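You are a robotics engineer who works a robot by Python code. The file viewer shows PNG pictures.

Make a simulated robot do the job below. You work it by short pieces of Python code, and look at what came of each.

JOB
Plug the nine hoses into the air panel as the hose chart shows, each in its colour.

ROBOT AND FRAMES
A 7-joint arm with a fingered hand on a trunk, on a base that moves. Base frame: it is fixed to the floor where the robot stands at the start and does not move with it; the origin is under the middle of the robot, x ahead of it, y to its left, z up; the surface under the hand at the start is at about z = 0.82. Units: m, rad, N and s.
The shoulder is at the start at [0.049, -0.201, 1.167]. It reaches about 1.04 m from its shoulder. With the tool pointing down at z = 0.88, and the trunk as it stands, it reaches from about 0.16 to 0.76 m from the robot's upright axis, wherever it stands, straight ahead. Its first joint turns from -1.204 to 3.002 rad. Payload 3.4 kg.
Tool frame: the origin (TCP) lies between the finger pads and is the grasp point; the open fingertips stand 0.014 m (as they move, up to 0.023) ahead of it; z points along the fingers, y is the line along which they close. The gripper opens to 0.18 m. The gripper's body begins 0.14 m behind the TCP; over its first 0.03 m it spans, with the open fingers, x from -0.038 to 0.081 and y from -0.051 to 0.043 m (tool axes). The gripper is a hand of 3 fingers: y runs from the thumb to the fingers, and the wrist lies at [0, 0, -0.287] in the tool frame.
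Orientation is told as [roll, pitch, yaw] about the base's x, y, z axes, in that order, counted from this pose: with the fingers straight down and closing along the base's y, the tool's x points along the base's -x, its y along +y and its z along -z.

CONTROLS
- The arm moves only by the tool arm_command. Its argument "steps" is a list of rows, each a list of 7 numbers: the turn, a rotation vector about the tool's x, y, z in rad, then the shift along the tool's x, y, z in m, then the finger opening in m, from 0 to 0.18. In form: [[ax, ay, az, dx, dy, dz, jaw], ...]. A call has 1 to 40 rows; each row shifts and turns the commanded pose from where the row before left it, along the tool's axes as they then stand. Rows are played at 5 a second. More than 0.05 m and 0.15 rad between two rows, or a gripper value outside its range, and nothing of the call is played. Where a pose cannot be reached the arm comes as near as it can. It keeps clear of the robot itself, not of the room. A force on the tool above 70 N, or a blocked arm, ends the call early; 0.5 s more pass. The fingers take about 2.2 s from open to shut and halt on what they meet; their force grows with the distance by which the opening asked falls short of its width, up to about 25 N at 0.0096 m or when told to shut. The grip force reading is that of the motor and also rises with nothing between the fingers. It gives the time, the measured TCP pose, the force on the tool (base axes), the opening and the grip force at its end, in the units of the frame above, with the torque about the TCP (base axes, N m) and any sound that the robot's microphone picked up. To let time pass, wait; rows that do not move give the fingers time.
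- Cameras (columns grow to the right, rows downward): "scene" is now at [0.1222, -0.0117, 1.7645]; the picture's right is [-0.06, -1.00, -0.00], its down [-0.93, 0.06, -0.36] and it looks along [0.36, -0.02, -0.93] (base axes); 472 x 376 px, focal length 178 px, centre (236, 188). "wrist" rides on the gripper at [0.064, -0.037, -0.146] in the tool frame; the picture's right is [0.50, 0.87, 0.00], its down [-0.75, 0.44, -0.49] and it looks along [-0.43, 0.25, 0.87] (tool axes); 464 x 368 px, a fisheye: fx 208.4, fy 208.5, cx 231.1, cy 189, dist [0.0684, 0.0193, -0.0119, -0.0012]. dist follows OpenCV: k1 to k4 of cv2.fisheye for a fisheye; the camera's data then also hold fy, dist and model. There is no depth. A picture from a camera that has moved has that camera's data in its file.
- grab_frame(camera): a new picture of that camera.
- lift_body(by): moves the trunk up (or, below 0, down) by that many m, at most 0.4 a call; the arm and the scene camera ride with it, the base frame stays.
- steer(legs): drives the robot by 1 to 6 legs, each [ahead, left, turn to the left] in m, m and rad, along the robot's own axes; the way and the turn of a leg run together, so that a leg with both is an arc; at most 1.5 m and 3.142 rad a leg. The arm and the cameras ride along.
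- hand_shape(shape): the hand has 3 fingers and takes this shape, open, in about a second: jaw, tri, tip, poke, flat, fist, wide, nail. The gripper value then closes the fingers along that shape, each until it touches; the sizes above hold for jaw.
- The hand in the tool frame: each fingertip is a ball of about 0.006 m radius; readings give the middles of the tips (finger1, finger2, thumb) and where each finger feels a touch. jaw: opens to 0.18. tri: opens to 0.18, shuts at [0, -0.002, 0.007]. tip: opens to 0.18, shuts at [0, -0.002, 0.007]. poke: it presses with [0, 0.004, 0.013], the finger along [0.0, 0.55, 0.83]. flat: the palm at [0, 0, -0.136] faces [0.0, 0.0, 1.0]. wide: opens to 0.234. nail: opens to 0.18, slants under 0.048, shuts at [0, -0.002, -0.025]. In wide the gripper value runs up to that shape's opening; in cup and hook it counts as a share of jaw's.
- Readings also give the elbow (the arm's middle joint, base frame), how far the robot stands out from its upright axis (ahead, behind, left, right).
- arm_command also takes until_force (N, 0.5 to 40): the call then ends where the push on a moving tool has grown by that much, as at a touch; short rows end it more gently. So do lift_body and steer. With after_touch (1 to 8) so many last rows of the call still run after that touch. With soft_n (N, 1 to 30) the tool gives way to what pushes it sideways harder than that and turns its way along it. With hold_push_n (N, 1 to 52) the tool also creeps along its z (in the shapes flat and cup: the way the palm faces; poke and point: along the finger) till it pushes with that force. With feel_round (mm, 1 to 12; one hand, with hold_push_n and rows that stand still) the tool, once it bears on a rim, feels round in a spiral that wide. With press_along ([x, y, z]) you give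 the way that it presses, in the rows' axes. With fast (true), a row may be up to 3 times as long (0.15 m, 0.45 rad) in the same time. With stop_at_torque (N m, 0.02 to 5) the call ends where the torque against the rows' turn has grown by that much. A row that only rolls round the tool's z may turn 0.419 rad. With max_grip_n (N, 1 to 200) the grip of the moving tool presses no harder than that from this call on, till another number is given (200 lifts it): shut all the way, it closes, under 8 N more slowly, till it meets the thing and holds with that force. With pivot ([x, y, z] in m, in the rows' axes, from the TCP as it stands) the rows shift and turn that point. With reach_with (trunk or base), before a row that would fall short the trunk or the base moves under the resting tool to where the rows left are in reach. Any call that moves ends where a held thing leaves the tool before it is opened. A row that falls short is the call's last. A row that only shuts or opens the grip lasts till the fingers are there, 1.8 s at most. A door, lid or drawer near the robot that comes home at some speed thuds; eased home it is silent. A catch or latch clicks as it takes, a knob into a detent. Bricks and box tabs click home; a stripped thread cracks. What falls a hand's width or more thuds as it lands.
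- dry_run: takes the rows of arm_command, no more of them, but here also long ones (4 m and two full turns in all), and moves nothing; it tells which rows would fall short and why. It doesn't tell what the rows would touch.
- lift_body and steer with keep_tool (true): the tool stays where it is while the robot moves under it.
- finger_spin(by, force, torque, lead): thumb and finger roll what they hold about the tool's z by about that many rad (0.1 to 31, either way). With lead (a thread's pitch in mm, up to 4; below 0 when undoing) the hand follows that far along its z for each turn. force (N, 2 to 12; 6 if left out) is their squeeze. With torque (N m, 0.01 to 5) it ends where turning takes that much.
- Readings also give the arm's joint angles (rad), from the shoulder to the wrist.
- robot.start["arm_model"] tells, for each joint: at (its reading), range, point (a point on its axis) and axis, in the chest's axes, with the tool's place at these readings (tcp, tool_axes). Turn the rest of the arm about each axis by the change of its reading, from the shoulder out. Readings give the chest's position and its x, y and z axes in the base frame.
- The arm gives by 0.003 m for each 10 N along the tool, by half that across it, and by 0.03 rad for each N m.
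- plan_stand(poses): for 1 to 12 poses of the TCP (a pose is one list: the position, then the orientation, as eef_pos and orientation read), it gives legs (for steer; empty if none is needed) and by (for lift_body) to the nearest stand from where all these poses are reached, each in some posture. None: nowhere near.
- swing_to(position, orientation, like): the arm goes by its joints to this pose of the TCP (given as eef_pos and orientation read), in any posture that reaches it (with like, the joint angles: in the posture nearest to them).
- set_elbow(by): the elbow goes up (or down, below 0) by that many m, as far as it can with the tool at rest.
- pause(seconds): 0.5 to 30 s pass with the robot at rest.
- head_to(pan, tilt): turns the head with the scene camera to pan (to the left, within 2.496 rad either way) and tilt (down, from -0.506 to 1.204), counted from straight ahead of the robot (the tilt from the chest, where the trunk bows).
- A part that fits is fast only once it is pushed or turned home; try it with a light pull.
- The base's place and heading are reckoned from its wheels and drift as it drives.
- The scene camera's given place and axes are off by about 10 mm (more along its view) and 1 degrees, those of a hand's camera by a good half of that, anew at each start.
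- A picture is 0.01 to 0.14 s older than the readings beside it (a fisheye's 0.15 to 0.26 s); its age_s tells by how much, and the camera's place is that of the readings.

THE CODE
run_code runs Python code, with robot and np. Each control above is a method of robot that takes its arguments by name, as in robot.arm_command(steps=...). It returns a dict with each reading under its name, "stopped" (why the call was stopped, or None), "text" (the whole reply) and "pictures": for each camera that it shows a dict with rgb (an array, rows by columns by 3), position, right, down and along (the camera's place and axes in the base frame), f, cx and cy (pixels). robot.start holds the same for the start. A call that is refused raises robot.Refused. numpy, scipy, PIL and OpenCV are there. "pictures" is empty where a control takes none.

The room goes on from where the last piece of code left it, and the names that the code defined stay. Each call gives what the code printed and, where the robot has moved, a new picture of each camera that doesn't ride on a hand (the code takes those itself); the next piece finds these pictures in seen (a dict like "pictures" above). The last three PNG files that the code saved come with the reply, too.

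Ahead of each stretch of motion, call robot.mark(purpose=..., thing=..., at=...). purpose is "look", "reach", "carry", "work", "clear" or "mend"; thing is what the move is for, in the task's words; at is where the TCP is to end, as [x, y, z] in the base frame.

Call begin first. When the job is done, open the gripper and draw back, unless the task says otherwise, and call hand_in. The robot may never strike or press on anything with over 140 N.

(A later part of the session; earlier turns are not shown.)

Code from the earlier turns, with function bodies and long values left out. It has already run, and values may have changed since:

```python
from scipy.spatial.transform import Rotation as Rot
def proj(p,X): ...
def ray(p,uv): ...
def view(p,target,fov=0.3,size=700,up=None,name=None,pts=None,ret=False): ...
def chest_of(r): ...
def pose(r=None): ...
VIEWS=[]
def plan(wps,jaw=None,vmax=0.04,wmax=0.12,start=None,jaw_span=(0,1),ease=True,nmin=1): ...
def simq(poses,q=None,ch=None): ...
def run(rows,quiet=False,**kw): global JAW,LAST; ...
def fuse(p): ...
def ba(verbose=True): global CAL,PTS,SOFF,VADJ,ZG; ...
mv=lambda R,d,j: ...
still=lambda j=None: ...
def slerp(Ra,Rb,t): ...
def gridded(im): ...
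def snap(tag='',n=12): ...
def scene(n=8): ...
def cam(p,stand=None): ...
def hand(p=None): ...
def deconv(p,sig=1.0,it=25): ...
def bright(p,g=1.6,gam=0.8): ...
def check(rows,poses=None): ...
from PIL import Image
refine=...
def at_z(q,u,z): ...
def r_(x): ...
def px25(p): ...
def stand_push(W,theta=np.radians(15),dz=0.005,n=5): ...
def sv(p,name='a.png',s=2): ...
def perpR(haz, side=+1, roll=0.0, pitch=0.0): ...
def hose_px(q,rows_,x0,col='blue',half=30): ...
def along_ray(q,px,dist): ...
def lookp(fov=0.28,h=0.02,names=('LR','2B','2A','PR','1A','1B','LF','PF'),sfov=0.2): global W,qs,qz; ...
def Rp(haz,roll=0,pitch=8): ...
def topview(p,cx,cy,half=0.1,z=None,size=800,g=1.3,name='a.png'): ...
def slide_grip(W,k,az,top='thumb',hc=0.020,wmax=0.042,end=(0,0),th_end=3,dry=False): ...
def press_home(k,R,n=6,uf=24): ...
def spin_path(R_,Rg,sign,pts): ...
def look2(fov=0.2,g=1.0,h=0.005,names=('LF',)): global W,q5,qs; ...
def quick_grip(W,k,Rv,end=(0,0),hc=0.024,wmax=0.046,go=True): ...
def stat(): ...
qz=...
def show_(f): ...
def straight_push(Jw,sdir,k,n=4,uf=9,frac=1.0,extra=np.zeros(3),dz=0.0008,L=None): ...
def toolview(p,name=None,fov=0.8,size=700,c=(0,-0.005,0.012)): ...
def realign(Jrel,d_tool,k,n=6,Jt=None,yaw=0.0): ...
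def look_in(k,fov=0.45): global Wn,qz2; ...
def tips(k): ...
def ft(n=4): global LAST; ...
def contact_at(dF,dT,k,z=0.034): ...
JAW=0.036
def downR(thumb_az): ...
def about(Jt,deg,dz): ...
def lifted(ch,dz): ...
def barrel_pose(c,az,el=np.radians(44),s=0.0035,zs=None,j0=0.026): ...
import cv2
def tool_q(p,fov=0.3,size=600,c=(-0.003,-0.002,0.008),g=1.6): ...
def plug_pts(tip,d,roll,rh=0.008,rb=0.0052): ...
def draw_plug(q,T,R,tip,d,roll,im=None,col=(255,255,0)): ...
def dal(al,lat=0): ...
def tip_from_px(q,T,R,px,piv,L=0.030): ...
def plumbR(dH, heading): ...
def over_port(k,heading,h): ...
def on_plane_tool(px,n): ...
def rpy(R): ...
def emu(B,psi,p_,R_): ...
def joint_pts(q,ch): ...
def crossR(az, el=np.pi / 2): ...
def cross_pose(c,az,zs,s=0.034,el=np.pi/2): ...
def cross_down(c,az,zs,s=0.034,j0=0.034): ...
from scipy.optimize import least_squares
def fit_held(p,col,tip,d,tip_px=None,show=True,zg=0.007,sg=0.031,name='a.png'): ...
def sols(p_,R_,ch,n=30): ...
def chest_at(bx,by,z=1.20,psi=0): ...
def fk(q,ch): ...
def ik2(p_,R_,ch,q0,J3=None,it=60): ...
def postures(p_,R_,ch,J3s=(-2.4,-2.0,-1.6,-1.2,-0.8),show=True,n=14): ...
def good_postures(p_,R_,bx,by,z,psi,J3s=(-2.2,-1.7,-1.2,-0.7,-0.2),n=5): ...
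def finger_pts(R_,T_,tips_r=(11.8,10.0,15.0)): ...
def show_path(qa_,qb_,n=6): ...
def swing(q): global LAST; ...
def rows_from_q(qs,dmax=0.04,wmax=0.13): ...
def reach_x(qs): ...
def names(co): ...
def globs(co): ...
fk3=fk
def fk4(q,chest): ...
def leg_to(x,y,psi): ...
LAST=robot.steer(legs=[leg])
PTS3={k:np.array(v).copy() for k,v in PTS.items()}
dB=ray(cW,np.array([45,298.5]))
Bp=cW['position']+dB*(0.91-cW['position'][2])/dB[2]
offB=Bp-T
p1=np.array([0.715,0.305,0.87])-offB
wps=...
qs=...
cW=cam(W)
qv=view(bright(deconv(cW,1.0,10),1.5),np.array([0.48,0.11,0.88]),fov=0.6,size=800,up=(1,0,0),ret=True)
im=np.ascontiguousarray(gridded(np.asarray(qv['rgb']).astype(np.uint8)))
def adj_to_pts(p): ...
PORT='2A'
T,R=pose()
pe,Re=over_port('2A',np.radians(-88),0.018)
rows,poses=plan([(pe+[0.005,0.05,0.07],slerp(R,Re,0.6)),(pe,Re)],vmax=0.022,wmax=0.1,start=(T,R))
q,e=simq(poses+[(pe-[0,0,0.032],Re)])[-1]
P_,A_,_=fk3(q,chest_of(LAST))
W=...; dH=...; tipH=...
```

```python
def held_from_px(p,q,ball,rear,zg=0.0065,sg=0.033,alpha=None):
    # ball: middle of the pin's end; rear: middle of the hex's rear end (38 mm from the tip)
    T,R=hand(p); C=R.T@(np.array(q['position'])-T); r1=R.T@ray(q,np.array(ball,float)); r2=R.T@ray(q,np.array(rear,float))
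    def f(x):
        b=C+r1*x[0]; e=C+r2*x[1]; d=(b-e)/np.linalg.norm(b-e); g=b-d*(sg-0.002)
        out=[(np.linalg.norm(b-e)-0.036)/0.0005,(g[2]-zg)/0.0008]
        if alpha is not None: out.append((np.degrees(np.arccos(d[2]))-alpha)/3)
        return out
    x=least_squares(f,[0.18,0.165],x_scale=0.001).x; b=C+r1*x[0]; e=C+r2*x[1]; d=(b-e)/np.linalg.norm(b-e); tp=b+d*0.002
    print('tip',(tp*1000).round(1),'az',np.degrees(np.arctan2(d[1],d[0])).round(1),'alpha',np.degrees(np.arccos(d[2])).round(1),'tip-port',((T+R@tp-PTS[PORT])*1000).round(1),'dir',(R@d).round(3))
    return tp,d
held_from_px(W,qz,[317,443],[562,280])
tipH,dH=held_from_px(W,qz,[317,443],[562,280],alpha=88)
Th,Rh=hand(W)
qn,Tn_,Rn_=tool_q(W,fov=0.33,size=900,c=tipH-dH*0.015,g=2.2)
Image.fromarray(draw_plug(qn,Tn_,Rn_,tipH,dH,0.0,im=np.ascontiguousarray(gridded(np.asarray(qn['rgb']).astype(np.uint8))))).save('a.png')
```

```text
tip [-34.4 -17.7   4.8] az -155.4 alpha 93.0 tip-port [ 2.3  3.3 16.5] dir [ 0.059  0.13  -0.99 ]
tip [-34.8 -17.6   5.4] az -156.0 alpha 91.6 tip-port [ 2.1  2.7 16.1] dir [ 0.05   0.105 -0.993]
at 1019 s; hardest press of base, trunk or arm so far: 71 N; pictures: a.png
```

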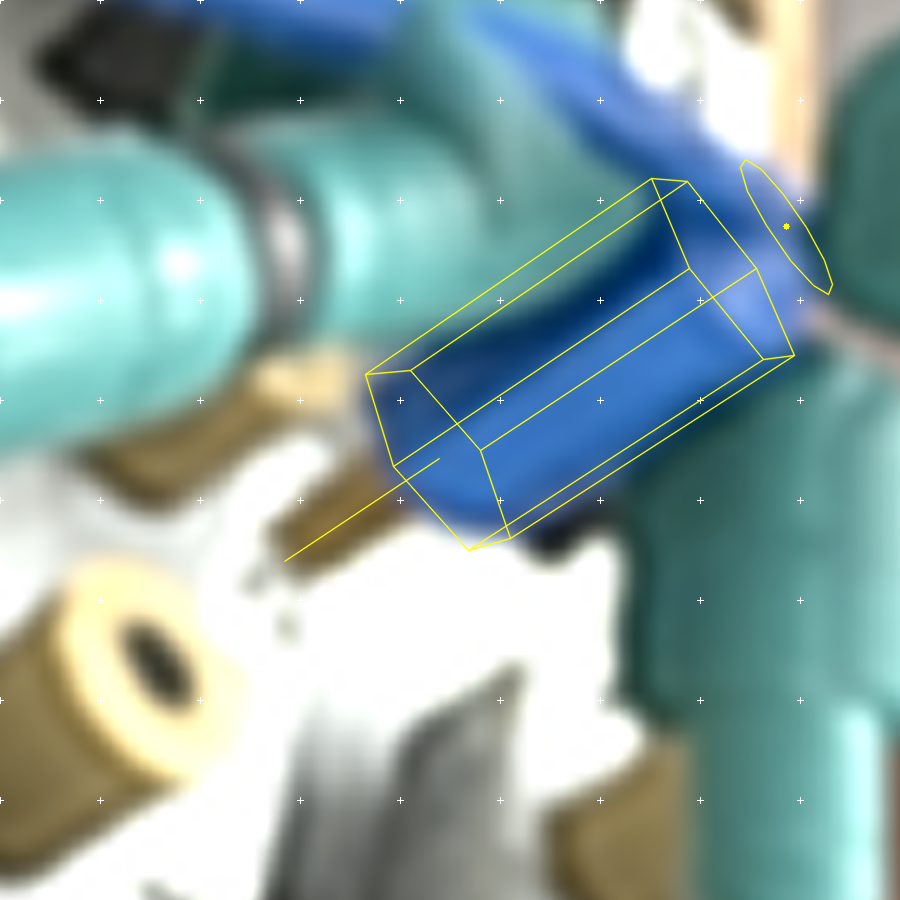

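```python
tipH,dH=held_from_px(W,qz,[317,443],[555,285],alpha=88)
def move_tip(p,k,h,heading=None,n=None,extra=np.zeros(3),plumb=True):
    # rows that take the held plug's tip to h over the port, with the view's correction
    Th,Rh=hand(p); T,R=pose(); d=Rh@dH
    if heading is None:
        ax=np.cross(d,[0,0,-1.0]); M=Rot.from_rotvec(ax*(1 if plumb else 0)).as_matrix()
    else: M=plumbR(dH,heading)@Rh.T
    Rt=M@Rh; Tt=np.array(PTS[k])+[0,0,h]+extra-Rt@tipH
    Rn=M@R; Tn=T+(Tt-Th)
    rows,poses=plan([(Tn,Rn)],vmax=0.006,wmax=0.05,start=(T,R)); return rows,Tn,Rn
def look_tip(k,names=None):
    global W,qz
    W=snap('at '+k,24); refine(W,names=names,search=0.004)
    Th,Rh=hand(W); qz,Tn_,Rn_=tool_q(W,fov=0.33,size=900,c=tipH-dH*0.012,g=1.7)
    im=draw_plug(qz,Tn_,Rn_,tipH,dH,0.0,im=np.ascontiguousarray(gridded(np.asarray(qz['rgb']).astype(np.uint8))))
    h0=proj(qz,PTS[k]); cv2.circle(im,tuple(np.round(h0).astype(int)),3,(255,0,0),-1); Image.fromarray(im).save('a.png')
    print('tip-port',((Th+Rh@tipH-PTS[k])*1000).round(1),'dir',(Rh@dH).round(3),'hole px',h0.round(),'per mm',[(proj(qz,np.array(PTS[k])+np.eye(3)[i]*0.001)-h0).round(1).tolist() for i in range(3)])
rows,Tn,Rn=move_tip(W,'2A',0.004)
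robot.mark(purpose='work',thing='blue hose plug into valve port 2A',at=[float(v) for v in Tn-[0,0,0.018]])
run(rows+[still()]*2,quiet=True,until_force=3); stat()
look_tip('2A',['2A','1A'])
```

```text
tip [-35.7 -17.4   6.9] az -156.8 alpha 89.2 tip-port [ 1.6  1.2 15.3] dir [ 0.037  0.063 -0.997]
None w 0.0202 7.4 F [-0.33, -0.27, 0.15] [[0.007, 0.0059, 0.0056], [-0.0086, 0.0071, 0.0053], [-0.0005, -0.015, 0.0065]] touch [[0.0032, 0.0051, 0.0043], [-0.005, 0.0033, 0.0048], [-0.0019, -0.0111, 0.0068]] pinch [0.5052 0.1368 0.925 ] None
ports ['2A'] adj [ 0.3  0.  -0.2  0.2 -0.2  0.2] rms px 0.02
tip-port [0.2 1.3 5.1] dir [-0.001  0.008 -1.   ] hole px [275. 562.] per mm [[-9.0, -9.7], [-2.7, 7.3], [10.2, -6.7]]
at 1020 s; hardest press of base, trunk or arm so far: 71 N; pictures: scene, a.png
```

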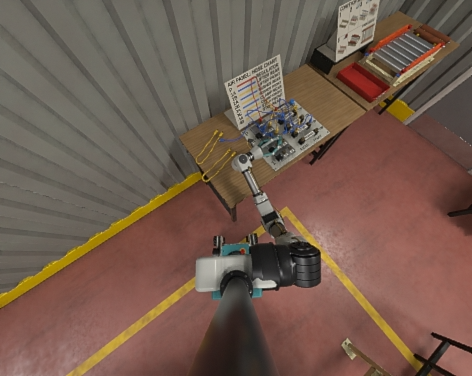

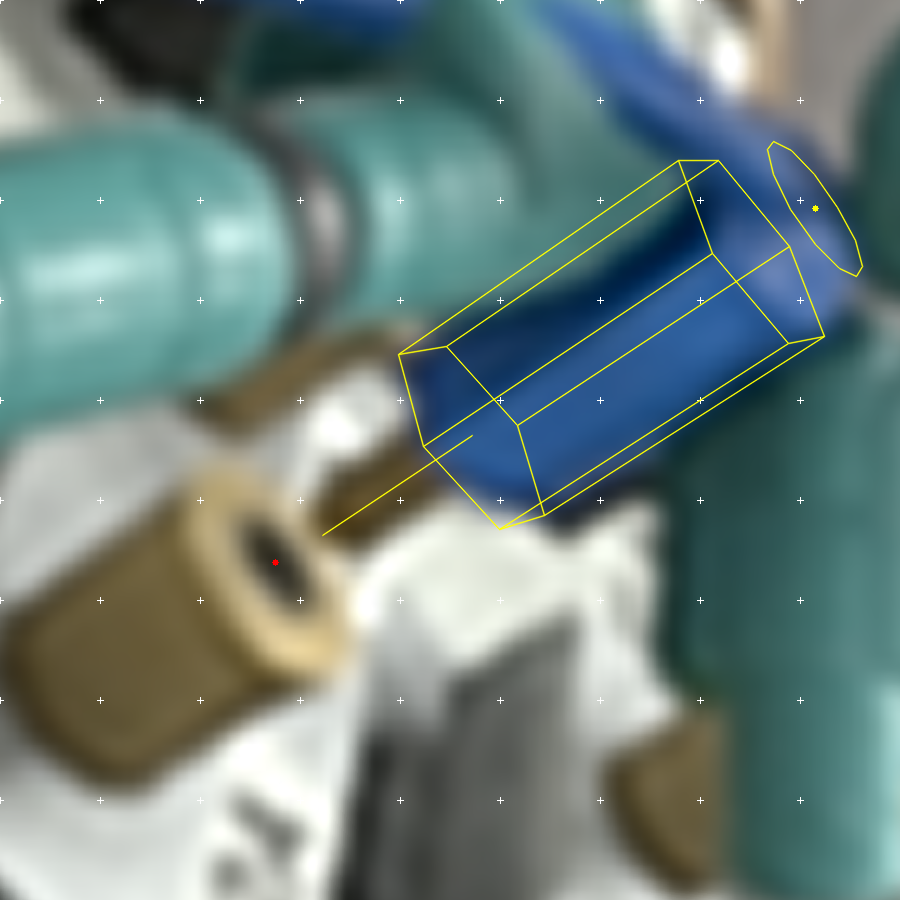

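```python
import inspect
robot.mark(purpose='carry',thing='blue hose plug into port 2A',at=[0.5047,0.142,0.915])
T,R=pose()
rows=[mv(R,[-0.0002,-0.001,-0.0015],JAW)]+[mv(R,[0,0,-0.002],JAW)]*5+[still()]*2
run(rows,until_force=5); stat()
look_tip('2A',['2A','1A'])
```

```text
clock: 1022.1
eef_pos: [0.5041, 0.1405, 0.921]
orientation: [1.518, 1.164, 3.13]
contact_force: [0.0, 0.8, 2.9]
wrist_torque: [-0.01, -0.02, 0.0]
gripper_width: 0.0187
grasp_force: 9.8
fingertips: [[0.007, 0.0059, 0.0056], [-0.0071, 0.0064, 0.0047], [0.0004, -0.0146, 0.0065]]
touch: [[0.0034, 0.0053, 0.0058], [-0.0049, 0.004, 0.005], [-0.0017, -0.0099, 0.0066]]
joint angles: [0.459, 0.016, -0.396, 1.515, 1.813, 1.454, -0.738]
joints allow a turn about the tool's z of: [3.665, -2.793]
hardest press of base, trunk or arm so far: 71 N
stops so far: 1
stopped in row 7: the force on the tool changed by as much as was asked; the commanded pose now lies on the row's line, as far along as the tool got
stopped in row 7: the force on the tool changed by as much as was asked; the commanded pose now lies on the row's line, as far along as the tool got w 0.0187 9.8 F [0.0, 0.8, 2.9] [[0.007, 0.0059, 0.0056], [-0.0071, 0.0064, 0.0047], [0.0004, -0.0146, 0.0065]] touch [[0.0034, 0.0053, 0.0058], [-0.0049, 0.004, 0.005], [-0.0017, -0.0099, 0.0066]] pinch [0.5046 0.1343 0.9189] None
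ports ['2A'] adj [ 1.2  0.2 -1.6  0.7 -0.5  0.5] rms px 0.08
tip-port [ 0.3 -0.3 -2.4] dir [-0.003  0.006 -1.   ] hole px [348. 524.] per mm [[-9.1, -10.0], [-2.4, 7.3], [10.6, -6.9]]
at 1022 s; hardest press of base, trunk or arm so far: 71 N; pictures: scene, a.png
```

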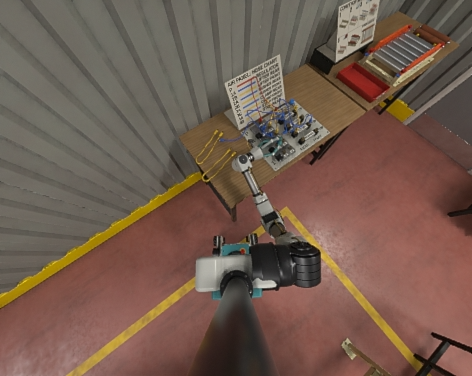

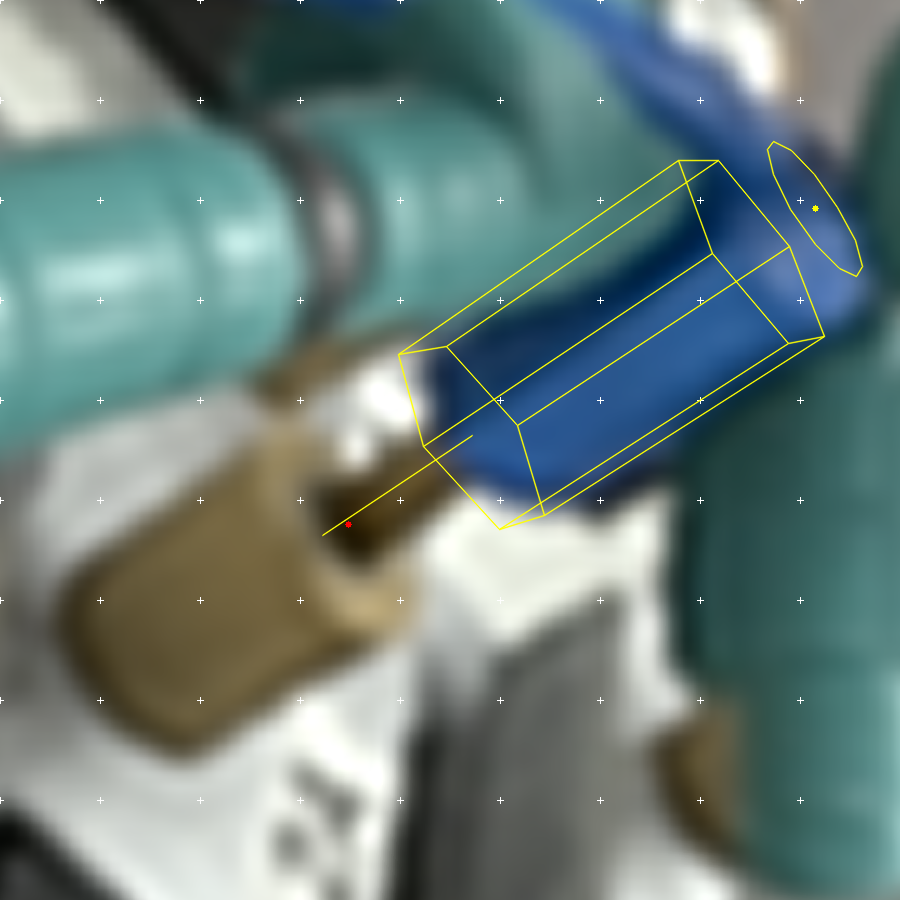

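```python
W2=snap('2A b',40)
W2['adj']=W['adj']
Th,Rh=hand(W2)
q=view(bright(deconv(cam(W2),1.0,15),2.2),np.array(PTS['2A'])+[0,0,0.004],fov=0.2,size=800,ret=True)
im=np.ascontiguousarray(np.asarray(q['rgb']).astype(np.uint8))
Image.fromarray(im).save('b.png')
for r,c in ((0.00325,(255,0,0)),(0.007,(0,255,0))):
    U=np.array([proj(q,np.array(PTS['2A'])+r*np.array([np.cos(a),np.sin(a),0])) for a in np.linspace(0,2*np.pi,40)])
    cv2.polylines(im,[np.round(U).astype(np.int32)],False,c,1,cv2.LINE_AA)
Image.fromarray(gridded(im)).save('a.png')
print(Th,pose()[0])
```

```text
[0.50531787 0.14156094 0.91892689] [0.5041 0.1405 0.921 ]
at 1022 s; hardest press of base, trunk or arm so far: 71 N; pictures: b.png, a.png
```

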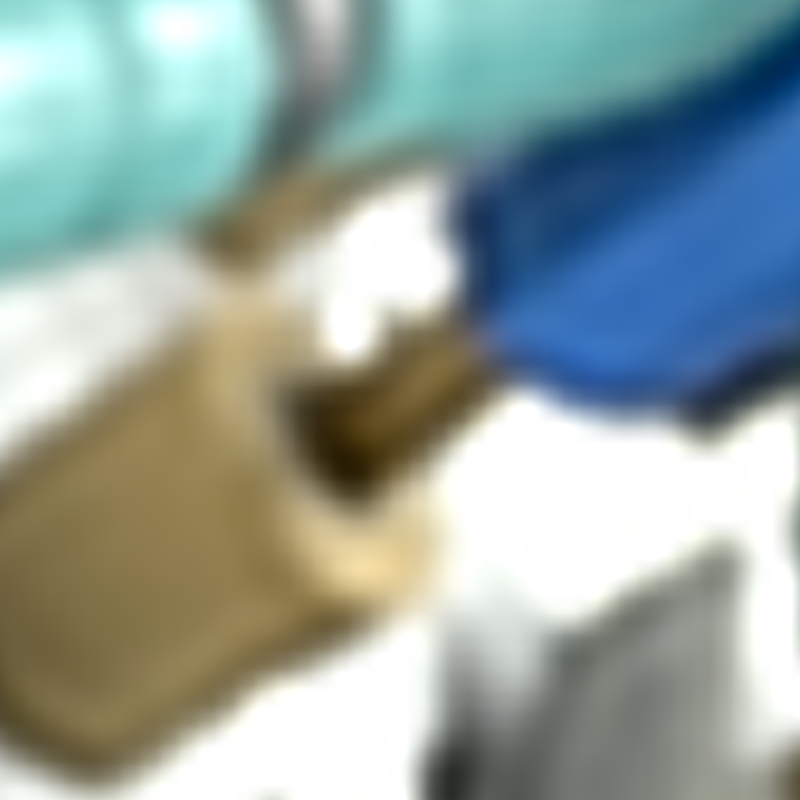

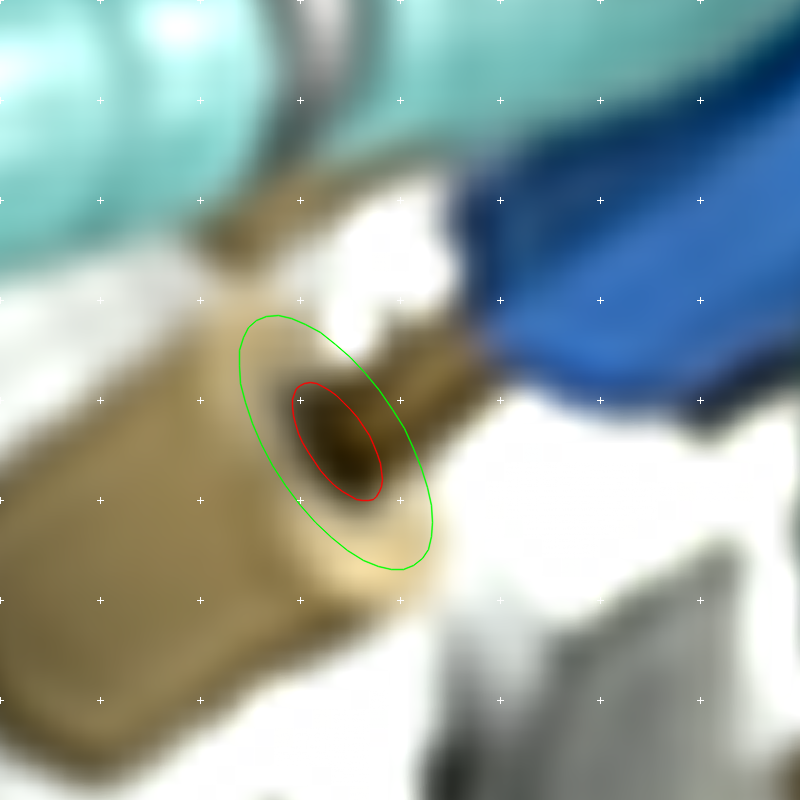

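```python
T,R=pose()
rows=[mv(R,[0.0007,0.0013,0.0003],JAW)]+[mv(R,[0,0,-0.0015],JAW)]*5+[still()]*2
run(rows,until_force=4,quiet=True); stat()
look_tip('2A',['2A','1A'])
```

```text
stopped in row 5: the force on the tool changed by as much as was asked; the commanded pose now lies on the row's line, as far along as the tool got w 0.0182 9.9 F [0.0, -1.0, 3.5] [[0.0081, 0.0058, 0.0058], [-0.0063, 0.0077, 0.0052], [0.0004, -0.0146, 0.0065]] touch [[0.0034, 0.0055, 0.0064], [-0.0047, 0.0042, 0.0051], [-0.0014, -0.0111, 0.006]] pinch [0.5055 0.1344 0.9178] None
ports ['2A'] adj [ 0.6  0.3 -2.   0.8 -0.4  0.3] rms px 0.08
tip-port [ 0.6  0.1 -2.7] dir [-0.001  0.003 -1.   ] hole px [356. 522.] per mm [[-9.1, -10.0], [-2.4, 7.2], [10.6, -7.0]]
at 1024 s; hardest press of base, trunk or arm so far: 71 N; pictures: scene, a.png
```

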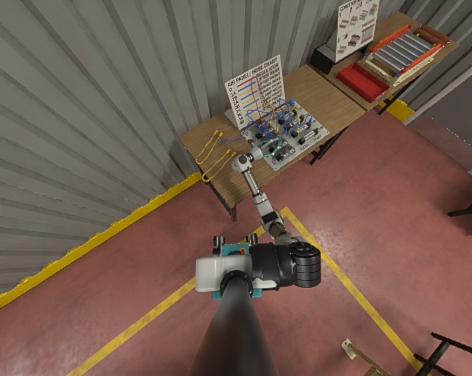

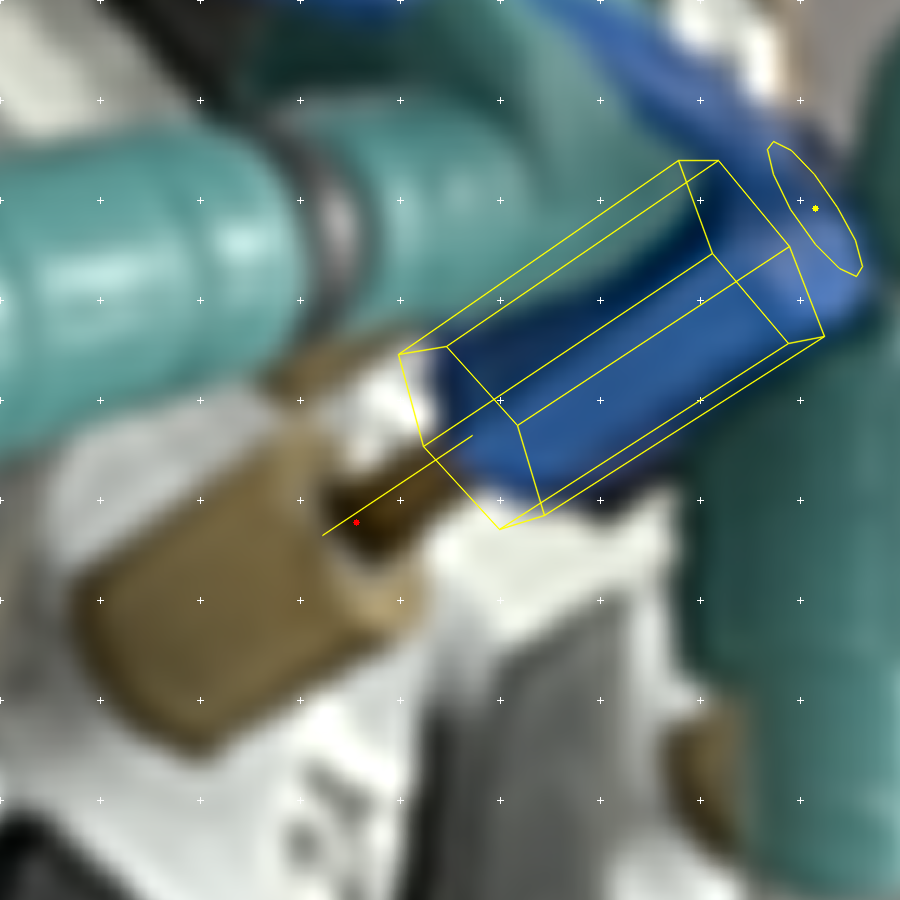

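```python
print([(i,v['tag']) for i,v in list(enumerate(VIEWS))[-10:]])
ims=[]
for i in range(len(VIEWS)-8,len(VIEWS)):
    p=fuse(VIEWS[i]) if False else VIEWS[i]
    try:
        q,T_,R_=tool_q(p,fov=0.16,size=400,c=tipH-dH*0.006,g=2.0)
        ims.append(gridded(np.ascontiguousarray(np.asarray(q['rgb']).astype(np.uint8))))
    except Exception as e: print(e); ims.append(np.zeros((400,400,3),np.uint8))
Image.fromarray(np.vstack([np.hstack(ims[:4]),np.hstack(ims[4:])])).save('a.png')
```

```text
[(378, 'rise'), (379, 'rise'), (380, 'high'), (381, 'high'), (382, 'laying'), (383, 'over 2A'), (384, 'at 2A'), (385, 'at 2A'), (386, '2A b'), (387, 'at 2A')]
at 1024 s; hardest press of base, trunk or arm so far: 71 N; pictures: a.png
```

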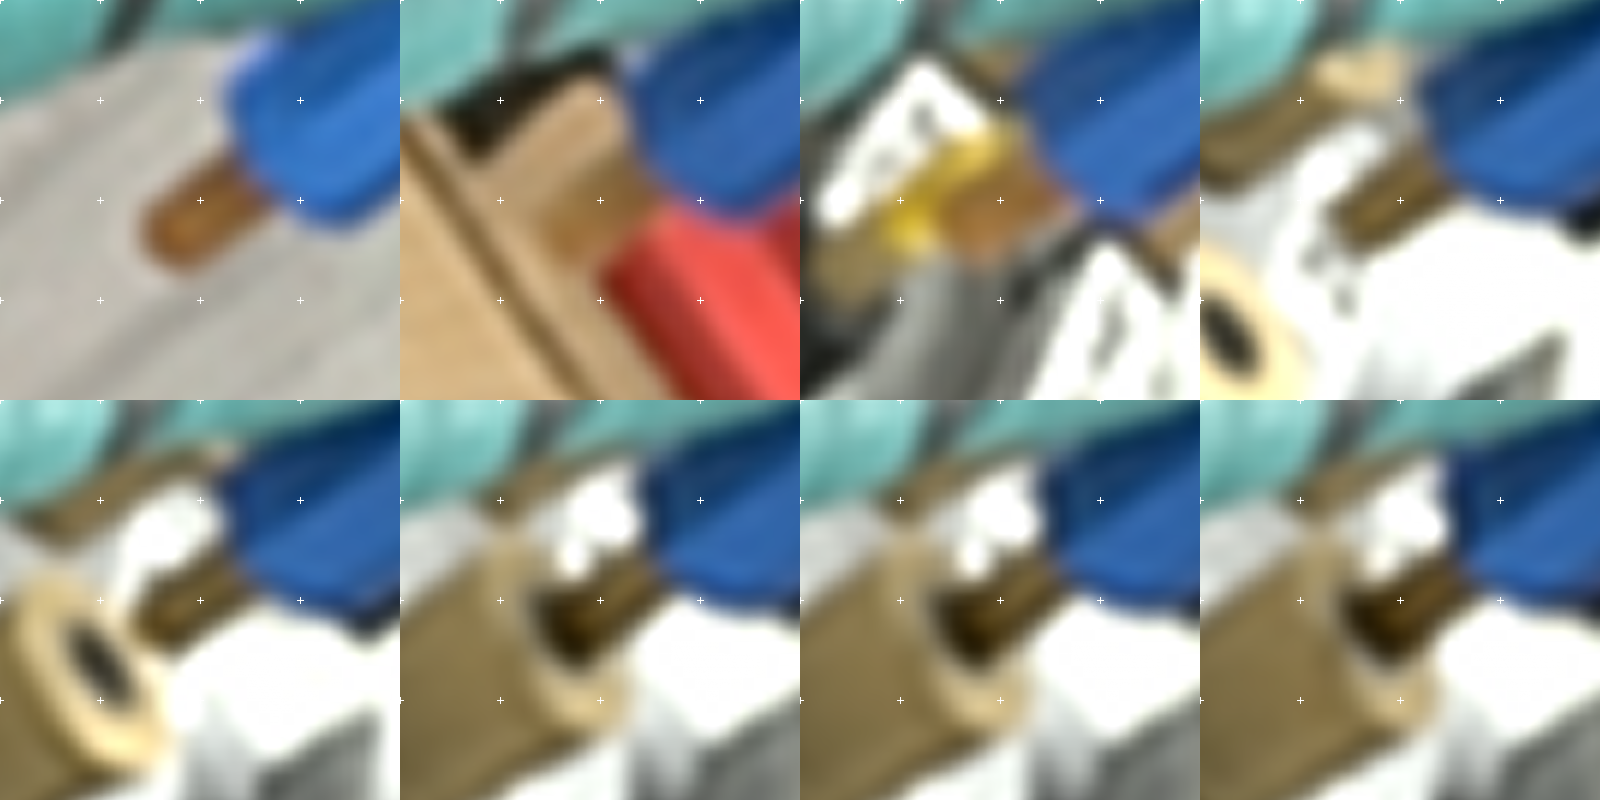

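```python
run([still()]*3); stat()
```

```text
clock: 1024.3
eef_pos: [0.505, 0.1407, 0.9199]
orientation: [1.528, 1.166, 3.138]
contact_force: [-0.3, -0.1, 3.2]
mean force: [0.05, 0.2, 2.75]
wrist_torque: [-0.07, -0.02, 0.0]
gripper_width: 0.0182
grasp_force: 9.9
fingertips: [[0.0081, 0.0058, 0.0058], [-0.0063, 0.0077, 0.0052], [0.0004, -0.0146, 0.0065]]
touch: [[0.0035, 0.0051, 0.0055], [-0.0047, 0.0037, 0.0052], [-0.0011, -0.0117, 0.0069]]
joint angles: [0.459, 0.012, -0.398, 1.51, 1.806, 1.454, -0.733]
joints allow a turn about the tool's z of: [3.665, -2.793]
hardest press of base, trunk or arm so far: 71 N
stops so far: 1
None w 0.0182 9.9 F [0.05, 0.2, 2.75] [[0.0081, 0.0058, 0.0058], [-0.0063, 0.0077, 0.0052], [0.0004, -0.0146, 0.0065]] touch [[0.0035, 0.0051, 0.0055], [-0.0047, 0.0037, 0.0052], [-0.0011, -0.0117, 0.0069]] pinch [0.5055 0.1344 0.9178] None
at 1024 s; hardest press of base, trunk or arm so far: 71 N; pictures: scene
```

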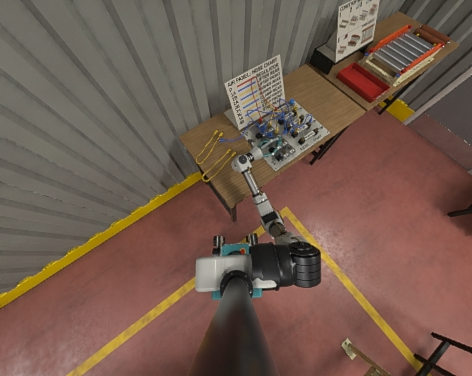

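```python
T,R=pose()
rows=[mv(R,[0.0,0.0008,0.0],JAW)]*2+[still()]*3
run(rows,quiet=True); stat()
look_tip('2A',['2A','1B'])
```

```text
None w 0.0183 9.7 F [0.01, -0.33, 2.77] [[0.0081, 0.0058, 0.0058], [-0.0063, 0.0077, 0.0052], [0.0004, -0.0146, 0.0065]] touch [[0.004, 0.0045, 0.0064], [-0.0054, 0.0042, 0.0049], [-0.0015, -0.0109, 0.0055]] pinch [0.5049 0.1368 0.9191] None
ports ['2A'] adj [ 1.   0.2 -1.8  0.8 -0.5  0.5] rms px 0.08
tip-port [ 0.6  2.2 -2.3] dir [-0.001  0.003 -1.   ] hole px [356. 510.] per mm [[-9.0, -9.9], [-2.3, 7.1], [10.5, -6.9]]
at 1025 s; hardest press of base, trunk or arm so far: 71 N; pictures: scene, a.png
```

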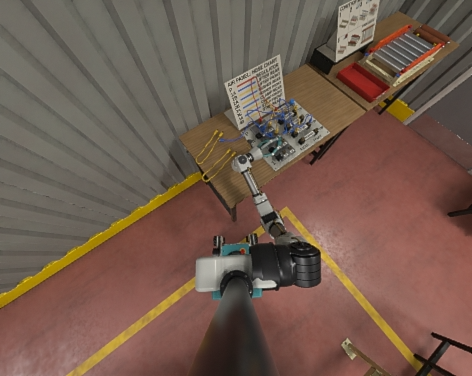

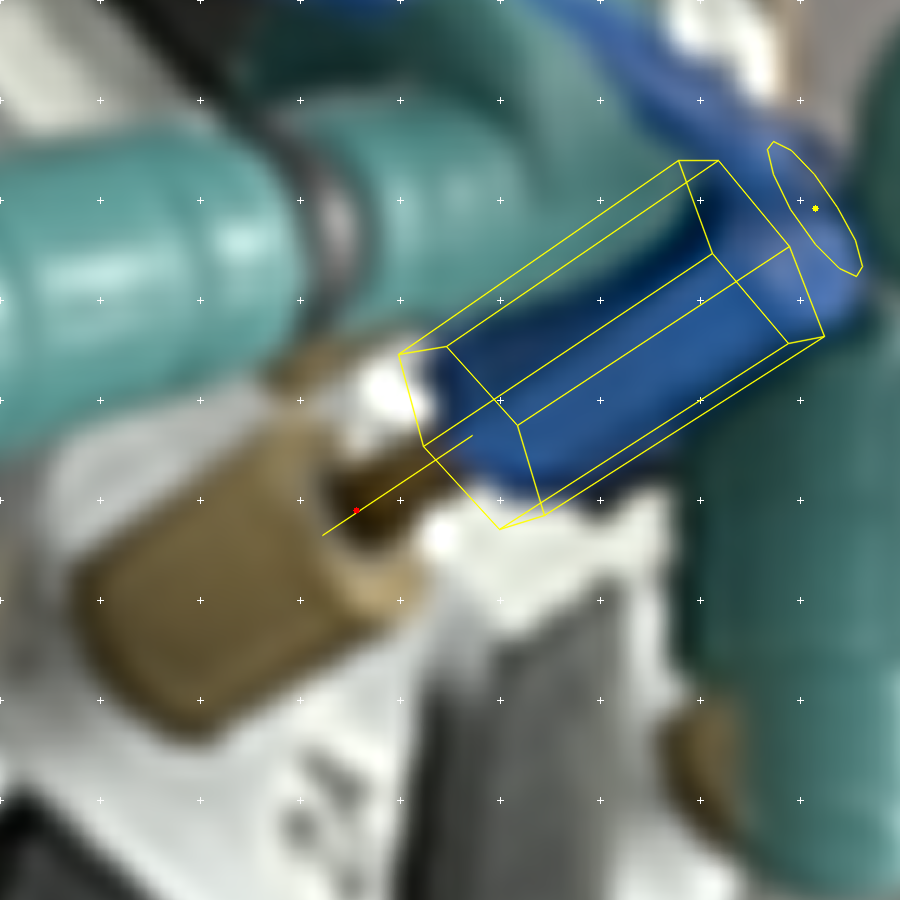

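```python
T,R=pose()
rows=[mv(R,[0.0,0.0,0.002],JAW),mv(R,[0.0,0.0,0.002],JAW),mv(R,[0.0,0.0015,0.0008],JAW)]+[still()]*3
run(rows,quiet=True); stat()
look_tip('2A',['2A','1B'])
def strip(idx,fov=0.16,g=2.0):
    ims=[]
    for i in idx:
        q,T_,R_=tool_q(VIEWS[i],fov=fov,size=500,c=tipH-dH*0.006,g=g)
        ims.append(gridded(np.ascontiguousarray(np.asarray(q['rgb']).astype(np.uint8))))
    Image.fromarray(np.hstack(ims)).save('b.png')
strip([384,-2,-1],g=1.6)
```

```text
None w 0.0172 6.8 F [-0.32, -0.24, -0.05] [[0.007, 0.0056, 0.0046], [-0.0072, 0.0076, 0.0054], [0.0001, -0.0147, 0.0068]] touch [[0.0021, 0.0037, 0.0058], [-0.0062, 0.0025, 0.0057], [-0.0005, -0.0116, 0.0049]] pinch [0.5055 0.138  0.9225] None
ports ['2A'] adj [ 0.4  0.3 -1.8  0.9 -0.4  0.2] rms px 0.07
tip-port [1.2 3.7 1.3] dir [-0.001  0.005 -1.   ] hole px [328. 529.] per mm [[-8.9, -9.7], [-2.4, 7.1], [10.2, -6.8]]
at 1027 s; hardest press of base, trunk or arm so far: 71 N; pictures: scene, a.png, b.png
```

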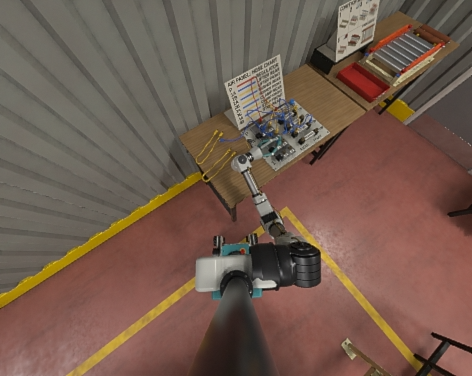

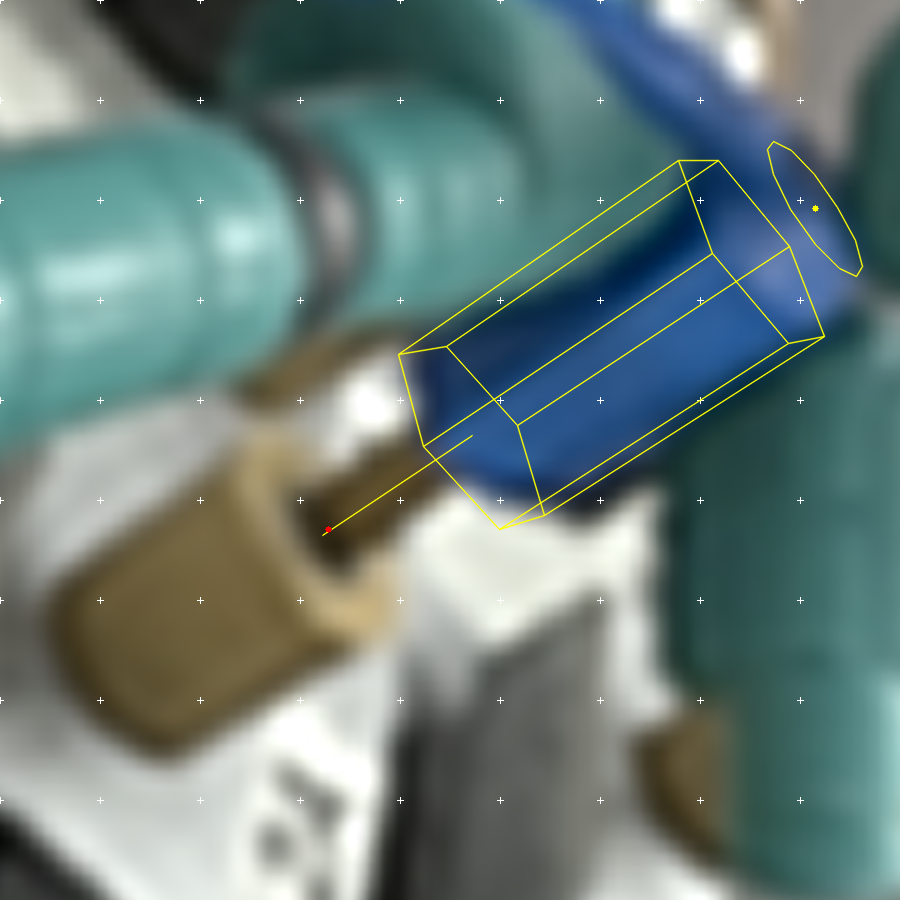

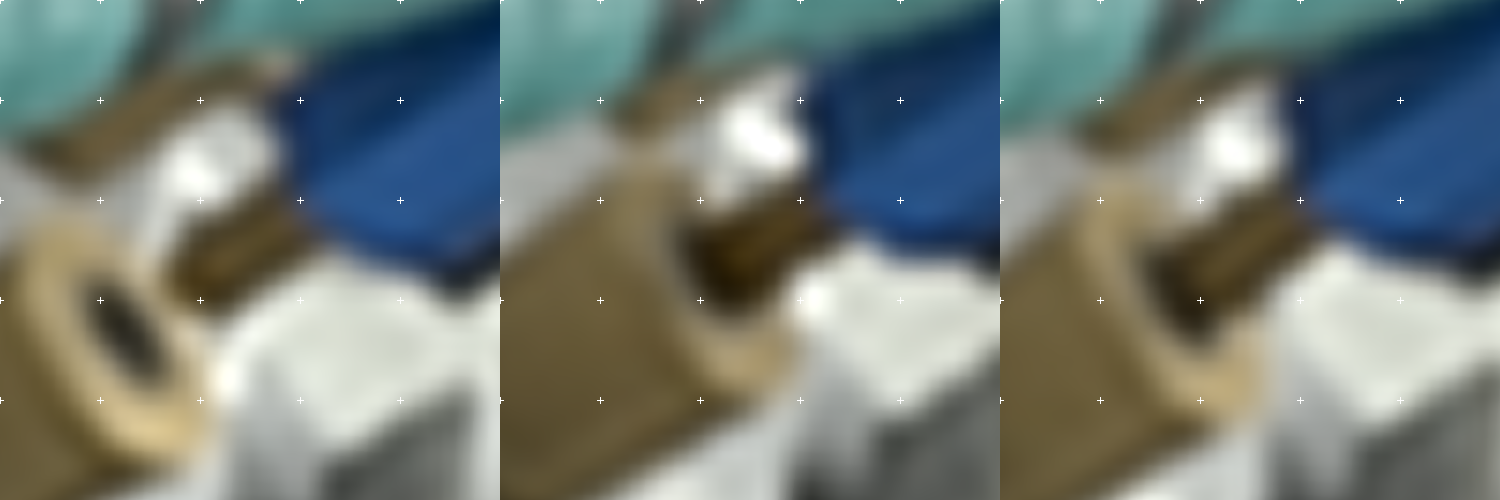

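```python
T,R=pose()
rows=[mv(R,[-0.0007,-0.002,-0.0005],JAW)]+[still()]*3
run(rows,quiet=True); stat()
look_tip('2A',['2A','1B']); strip([384,-2,-1],g=1.6)
```

```text
None w 0.0171 6.6 F [0.15, -0.47, -0.22] [[0.007, 0.0056, 0.0046], [-0.0072, 0.0076, 0.0054], [0.0001, -0.0147, 0.0068]] touch [[0.003, 0.0039, 0.0058], [-0.0057, 0.0026, 0.0062], [-0.0014, -0.0116, 0.006]] pinch [0.5056 0.1369 0.924 ] None
ports ['2A'] adj [ 0.2  0.4 -2.   0.9 -0.3  0. ] rms px 0.07
tip-port [0.4 2.2 1.5] dir [-0.     0.005 -1.   ] hole px [315. 533.] per mm [[-9.0, -9.8], [-2.5, 7.1], [10.3, -6.8]]
at 1028 s; hardest press of base, trunk or arm so far: 71 N; pictures: scene, a.png, b.png
```

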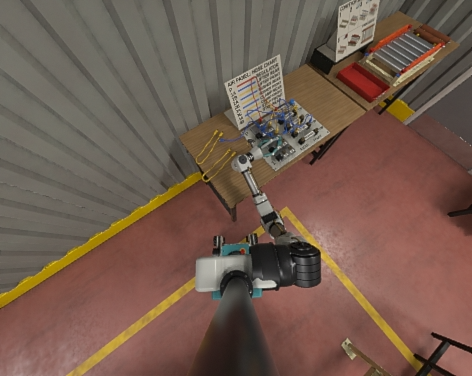

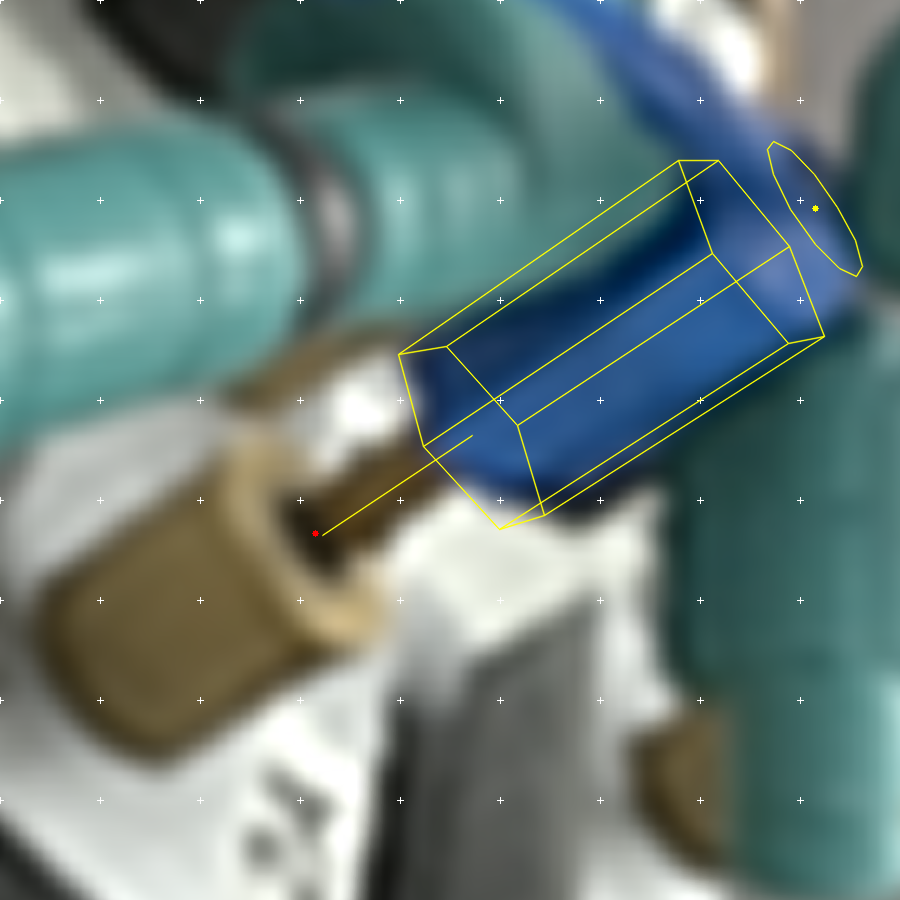

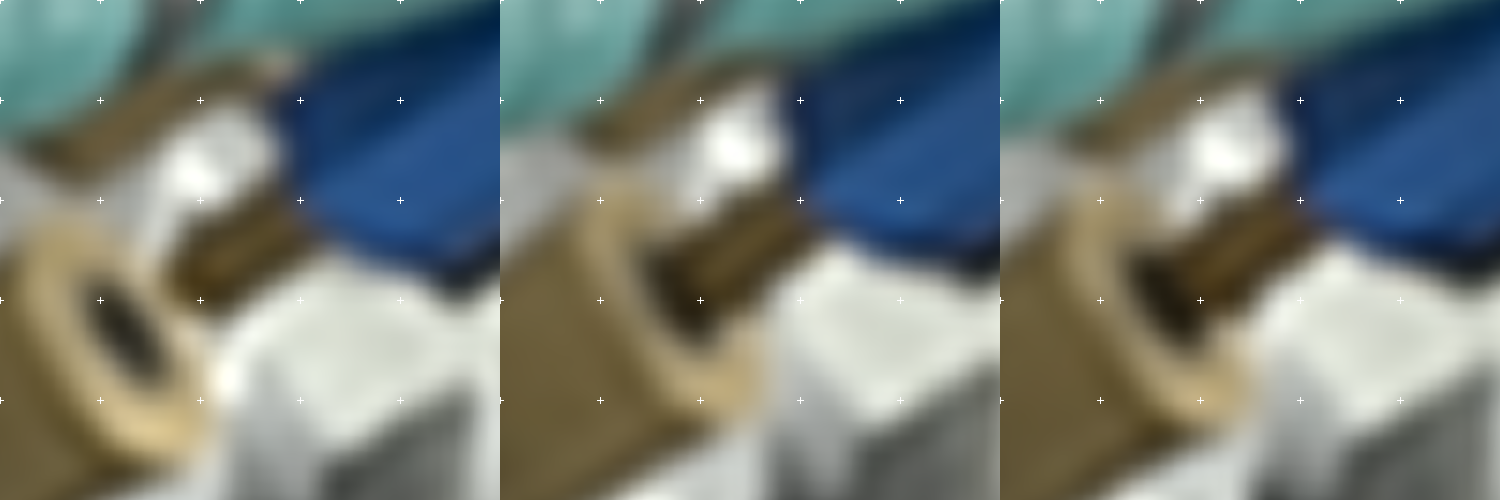

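```python
T,R=pose()
rows=[mv(R,[0.0001,-0.0006,-0.001],JAW)]+[mv(R,[0,0,-0.0015],JAW)]*6+[still()]*2
run(rows,until_force=3,quiet=True); stat()
look_tip('2A',['2A','1B']); strip([384,-2,-1],g=1.6)
```

```text
stopped in row 7: the force on the tool changed by as much as was asked; the commanded pose now lies on the row's line, as far along as the tool got w 0.016 9.7 F [-0.2, 0.0, 1.4] [[0.0068, 0.0064, 0.0061], [-0.0072, 0.0076, 0.0054], [-0.0001, -0.0137, 0.0073]] touch [[0.0019, 0.0046, 0.0064], [-0.005, 0.0046, 0.0057], [-0.0014, -0.0113, 0.0065]] pinch [0.5056 0.1363 0.9158] None
ports ['2A'] adj [ 0.4  0.2 -1.   0.7 -0.3  0.2] rms px 0.06
tip-port [ 0.7  2.5 -4.9] dir [-0.     0.005 -1.   ] hole px [384. 491.] per mm [[-9.0, -9.9], [-2.2, 7.1], [10.6, -7.0]]
at 1030 s; hardest press of base, trunk or arm so far: 71 N; pictures: scene, a.png, b.png
```

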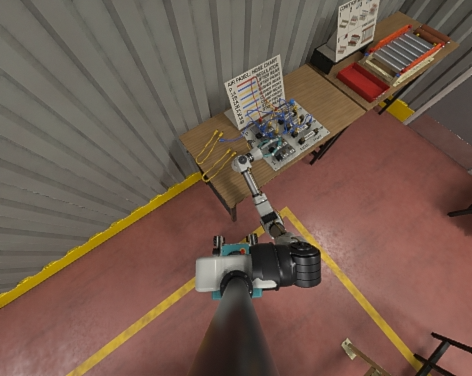

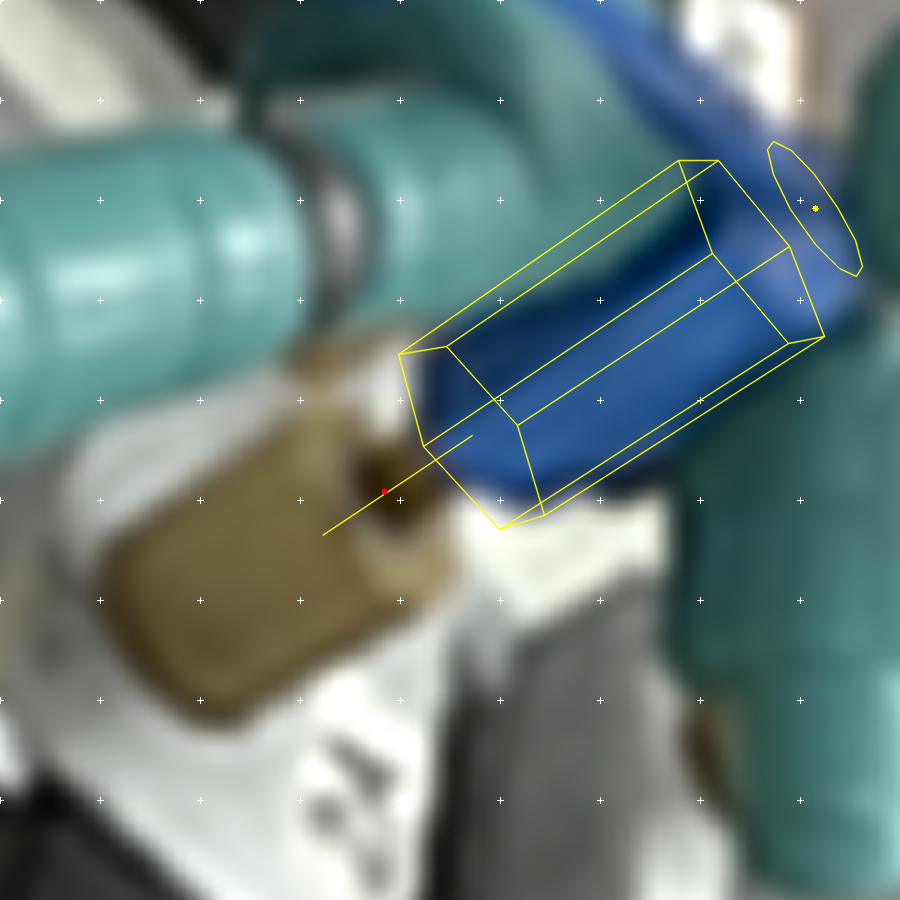

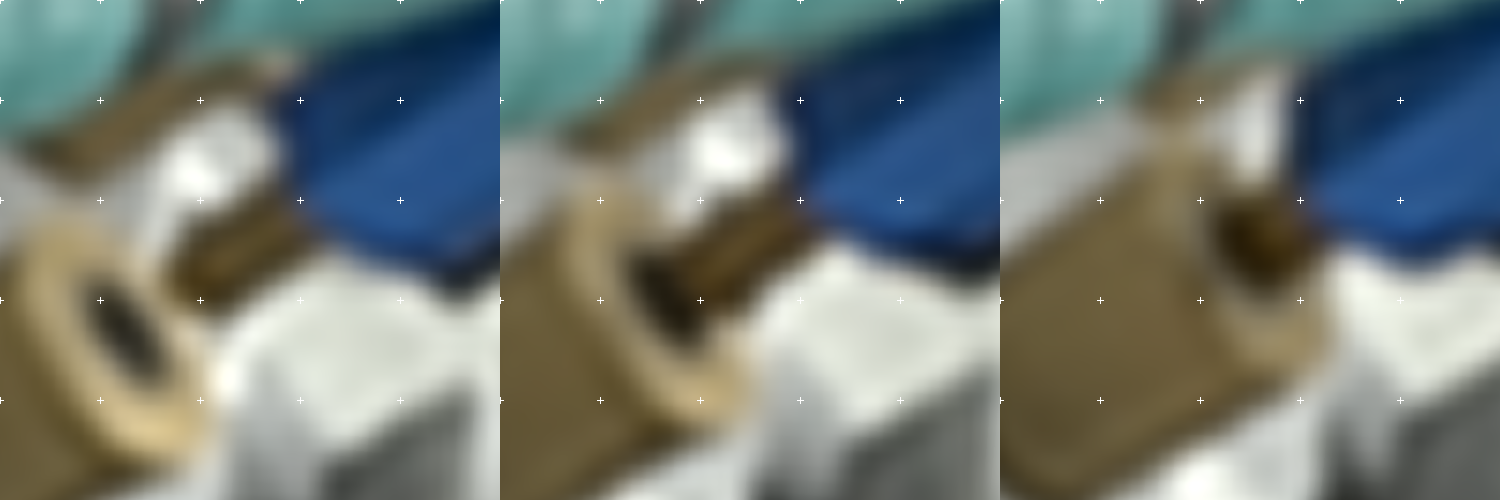

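```python
robot.mark(purpose='work',thing='push blue plug home in port 2A',at=[0.505,0.142,0.905])
T,R=pose()
rows=[mv(R,[0,0,-0.002],JAW)]*7+[still()]*2
run(rows,until_force=10,quiet=True); stat()
look_tip('2A',['2A','1B'])
```

```text
stopped in row 9: the force on the tool changed by as much as was asked; the commanded pose now lies on the row's line, as far along as the tool got w 0.0163 9.6 F [0.74, -0.14, 10.98] [[0.0076, 0.0068, 0.0062], [-0.0058, 0.0082, 0.0047], [0.0006, -0.0134, 0.0068]] touch [[0.0042, 0.005, 0.0058], [-0.0051, 0.0044, 0.0063], [-0.0005, -0.0092, 0.0058]] pinch [0.506  0.136  0.9103] None
no ports
tip-port [ 0.5  0.1 -9.3] dir [ 0.007 -0.008 -1.   ] hole px [426. 473.] per mm [[-9.2, -10.1], [-2.0, 7.0], [10.8, -7.3]]
at 1032 s; hardest press of base, trunk or arm so far: 71 N; pictures: scene, a.png
```

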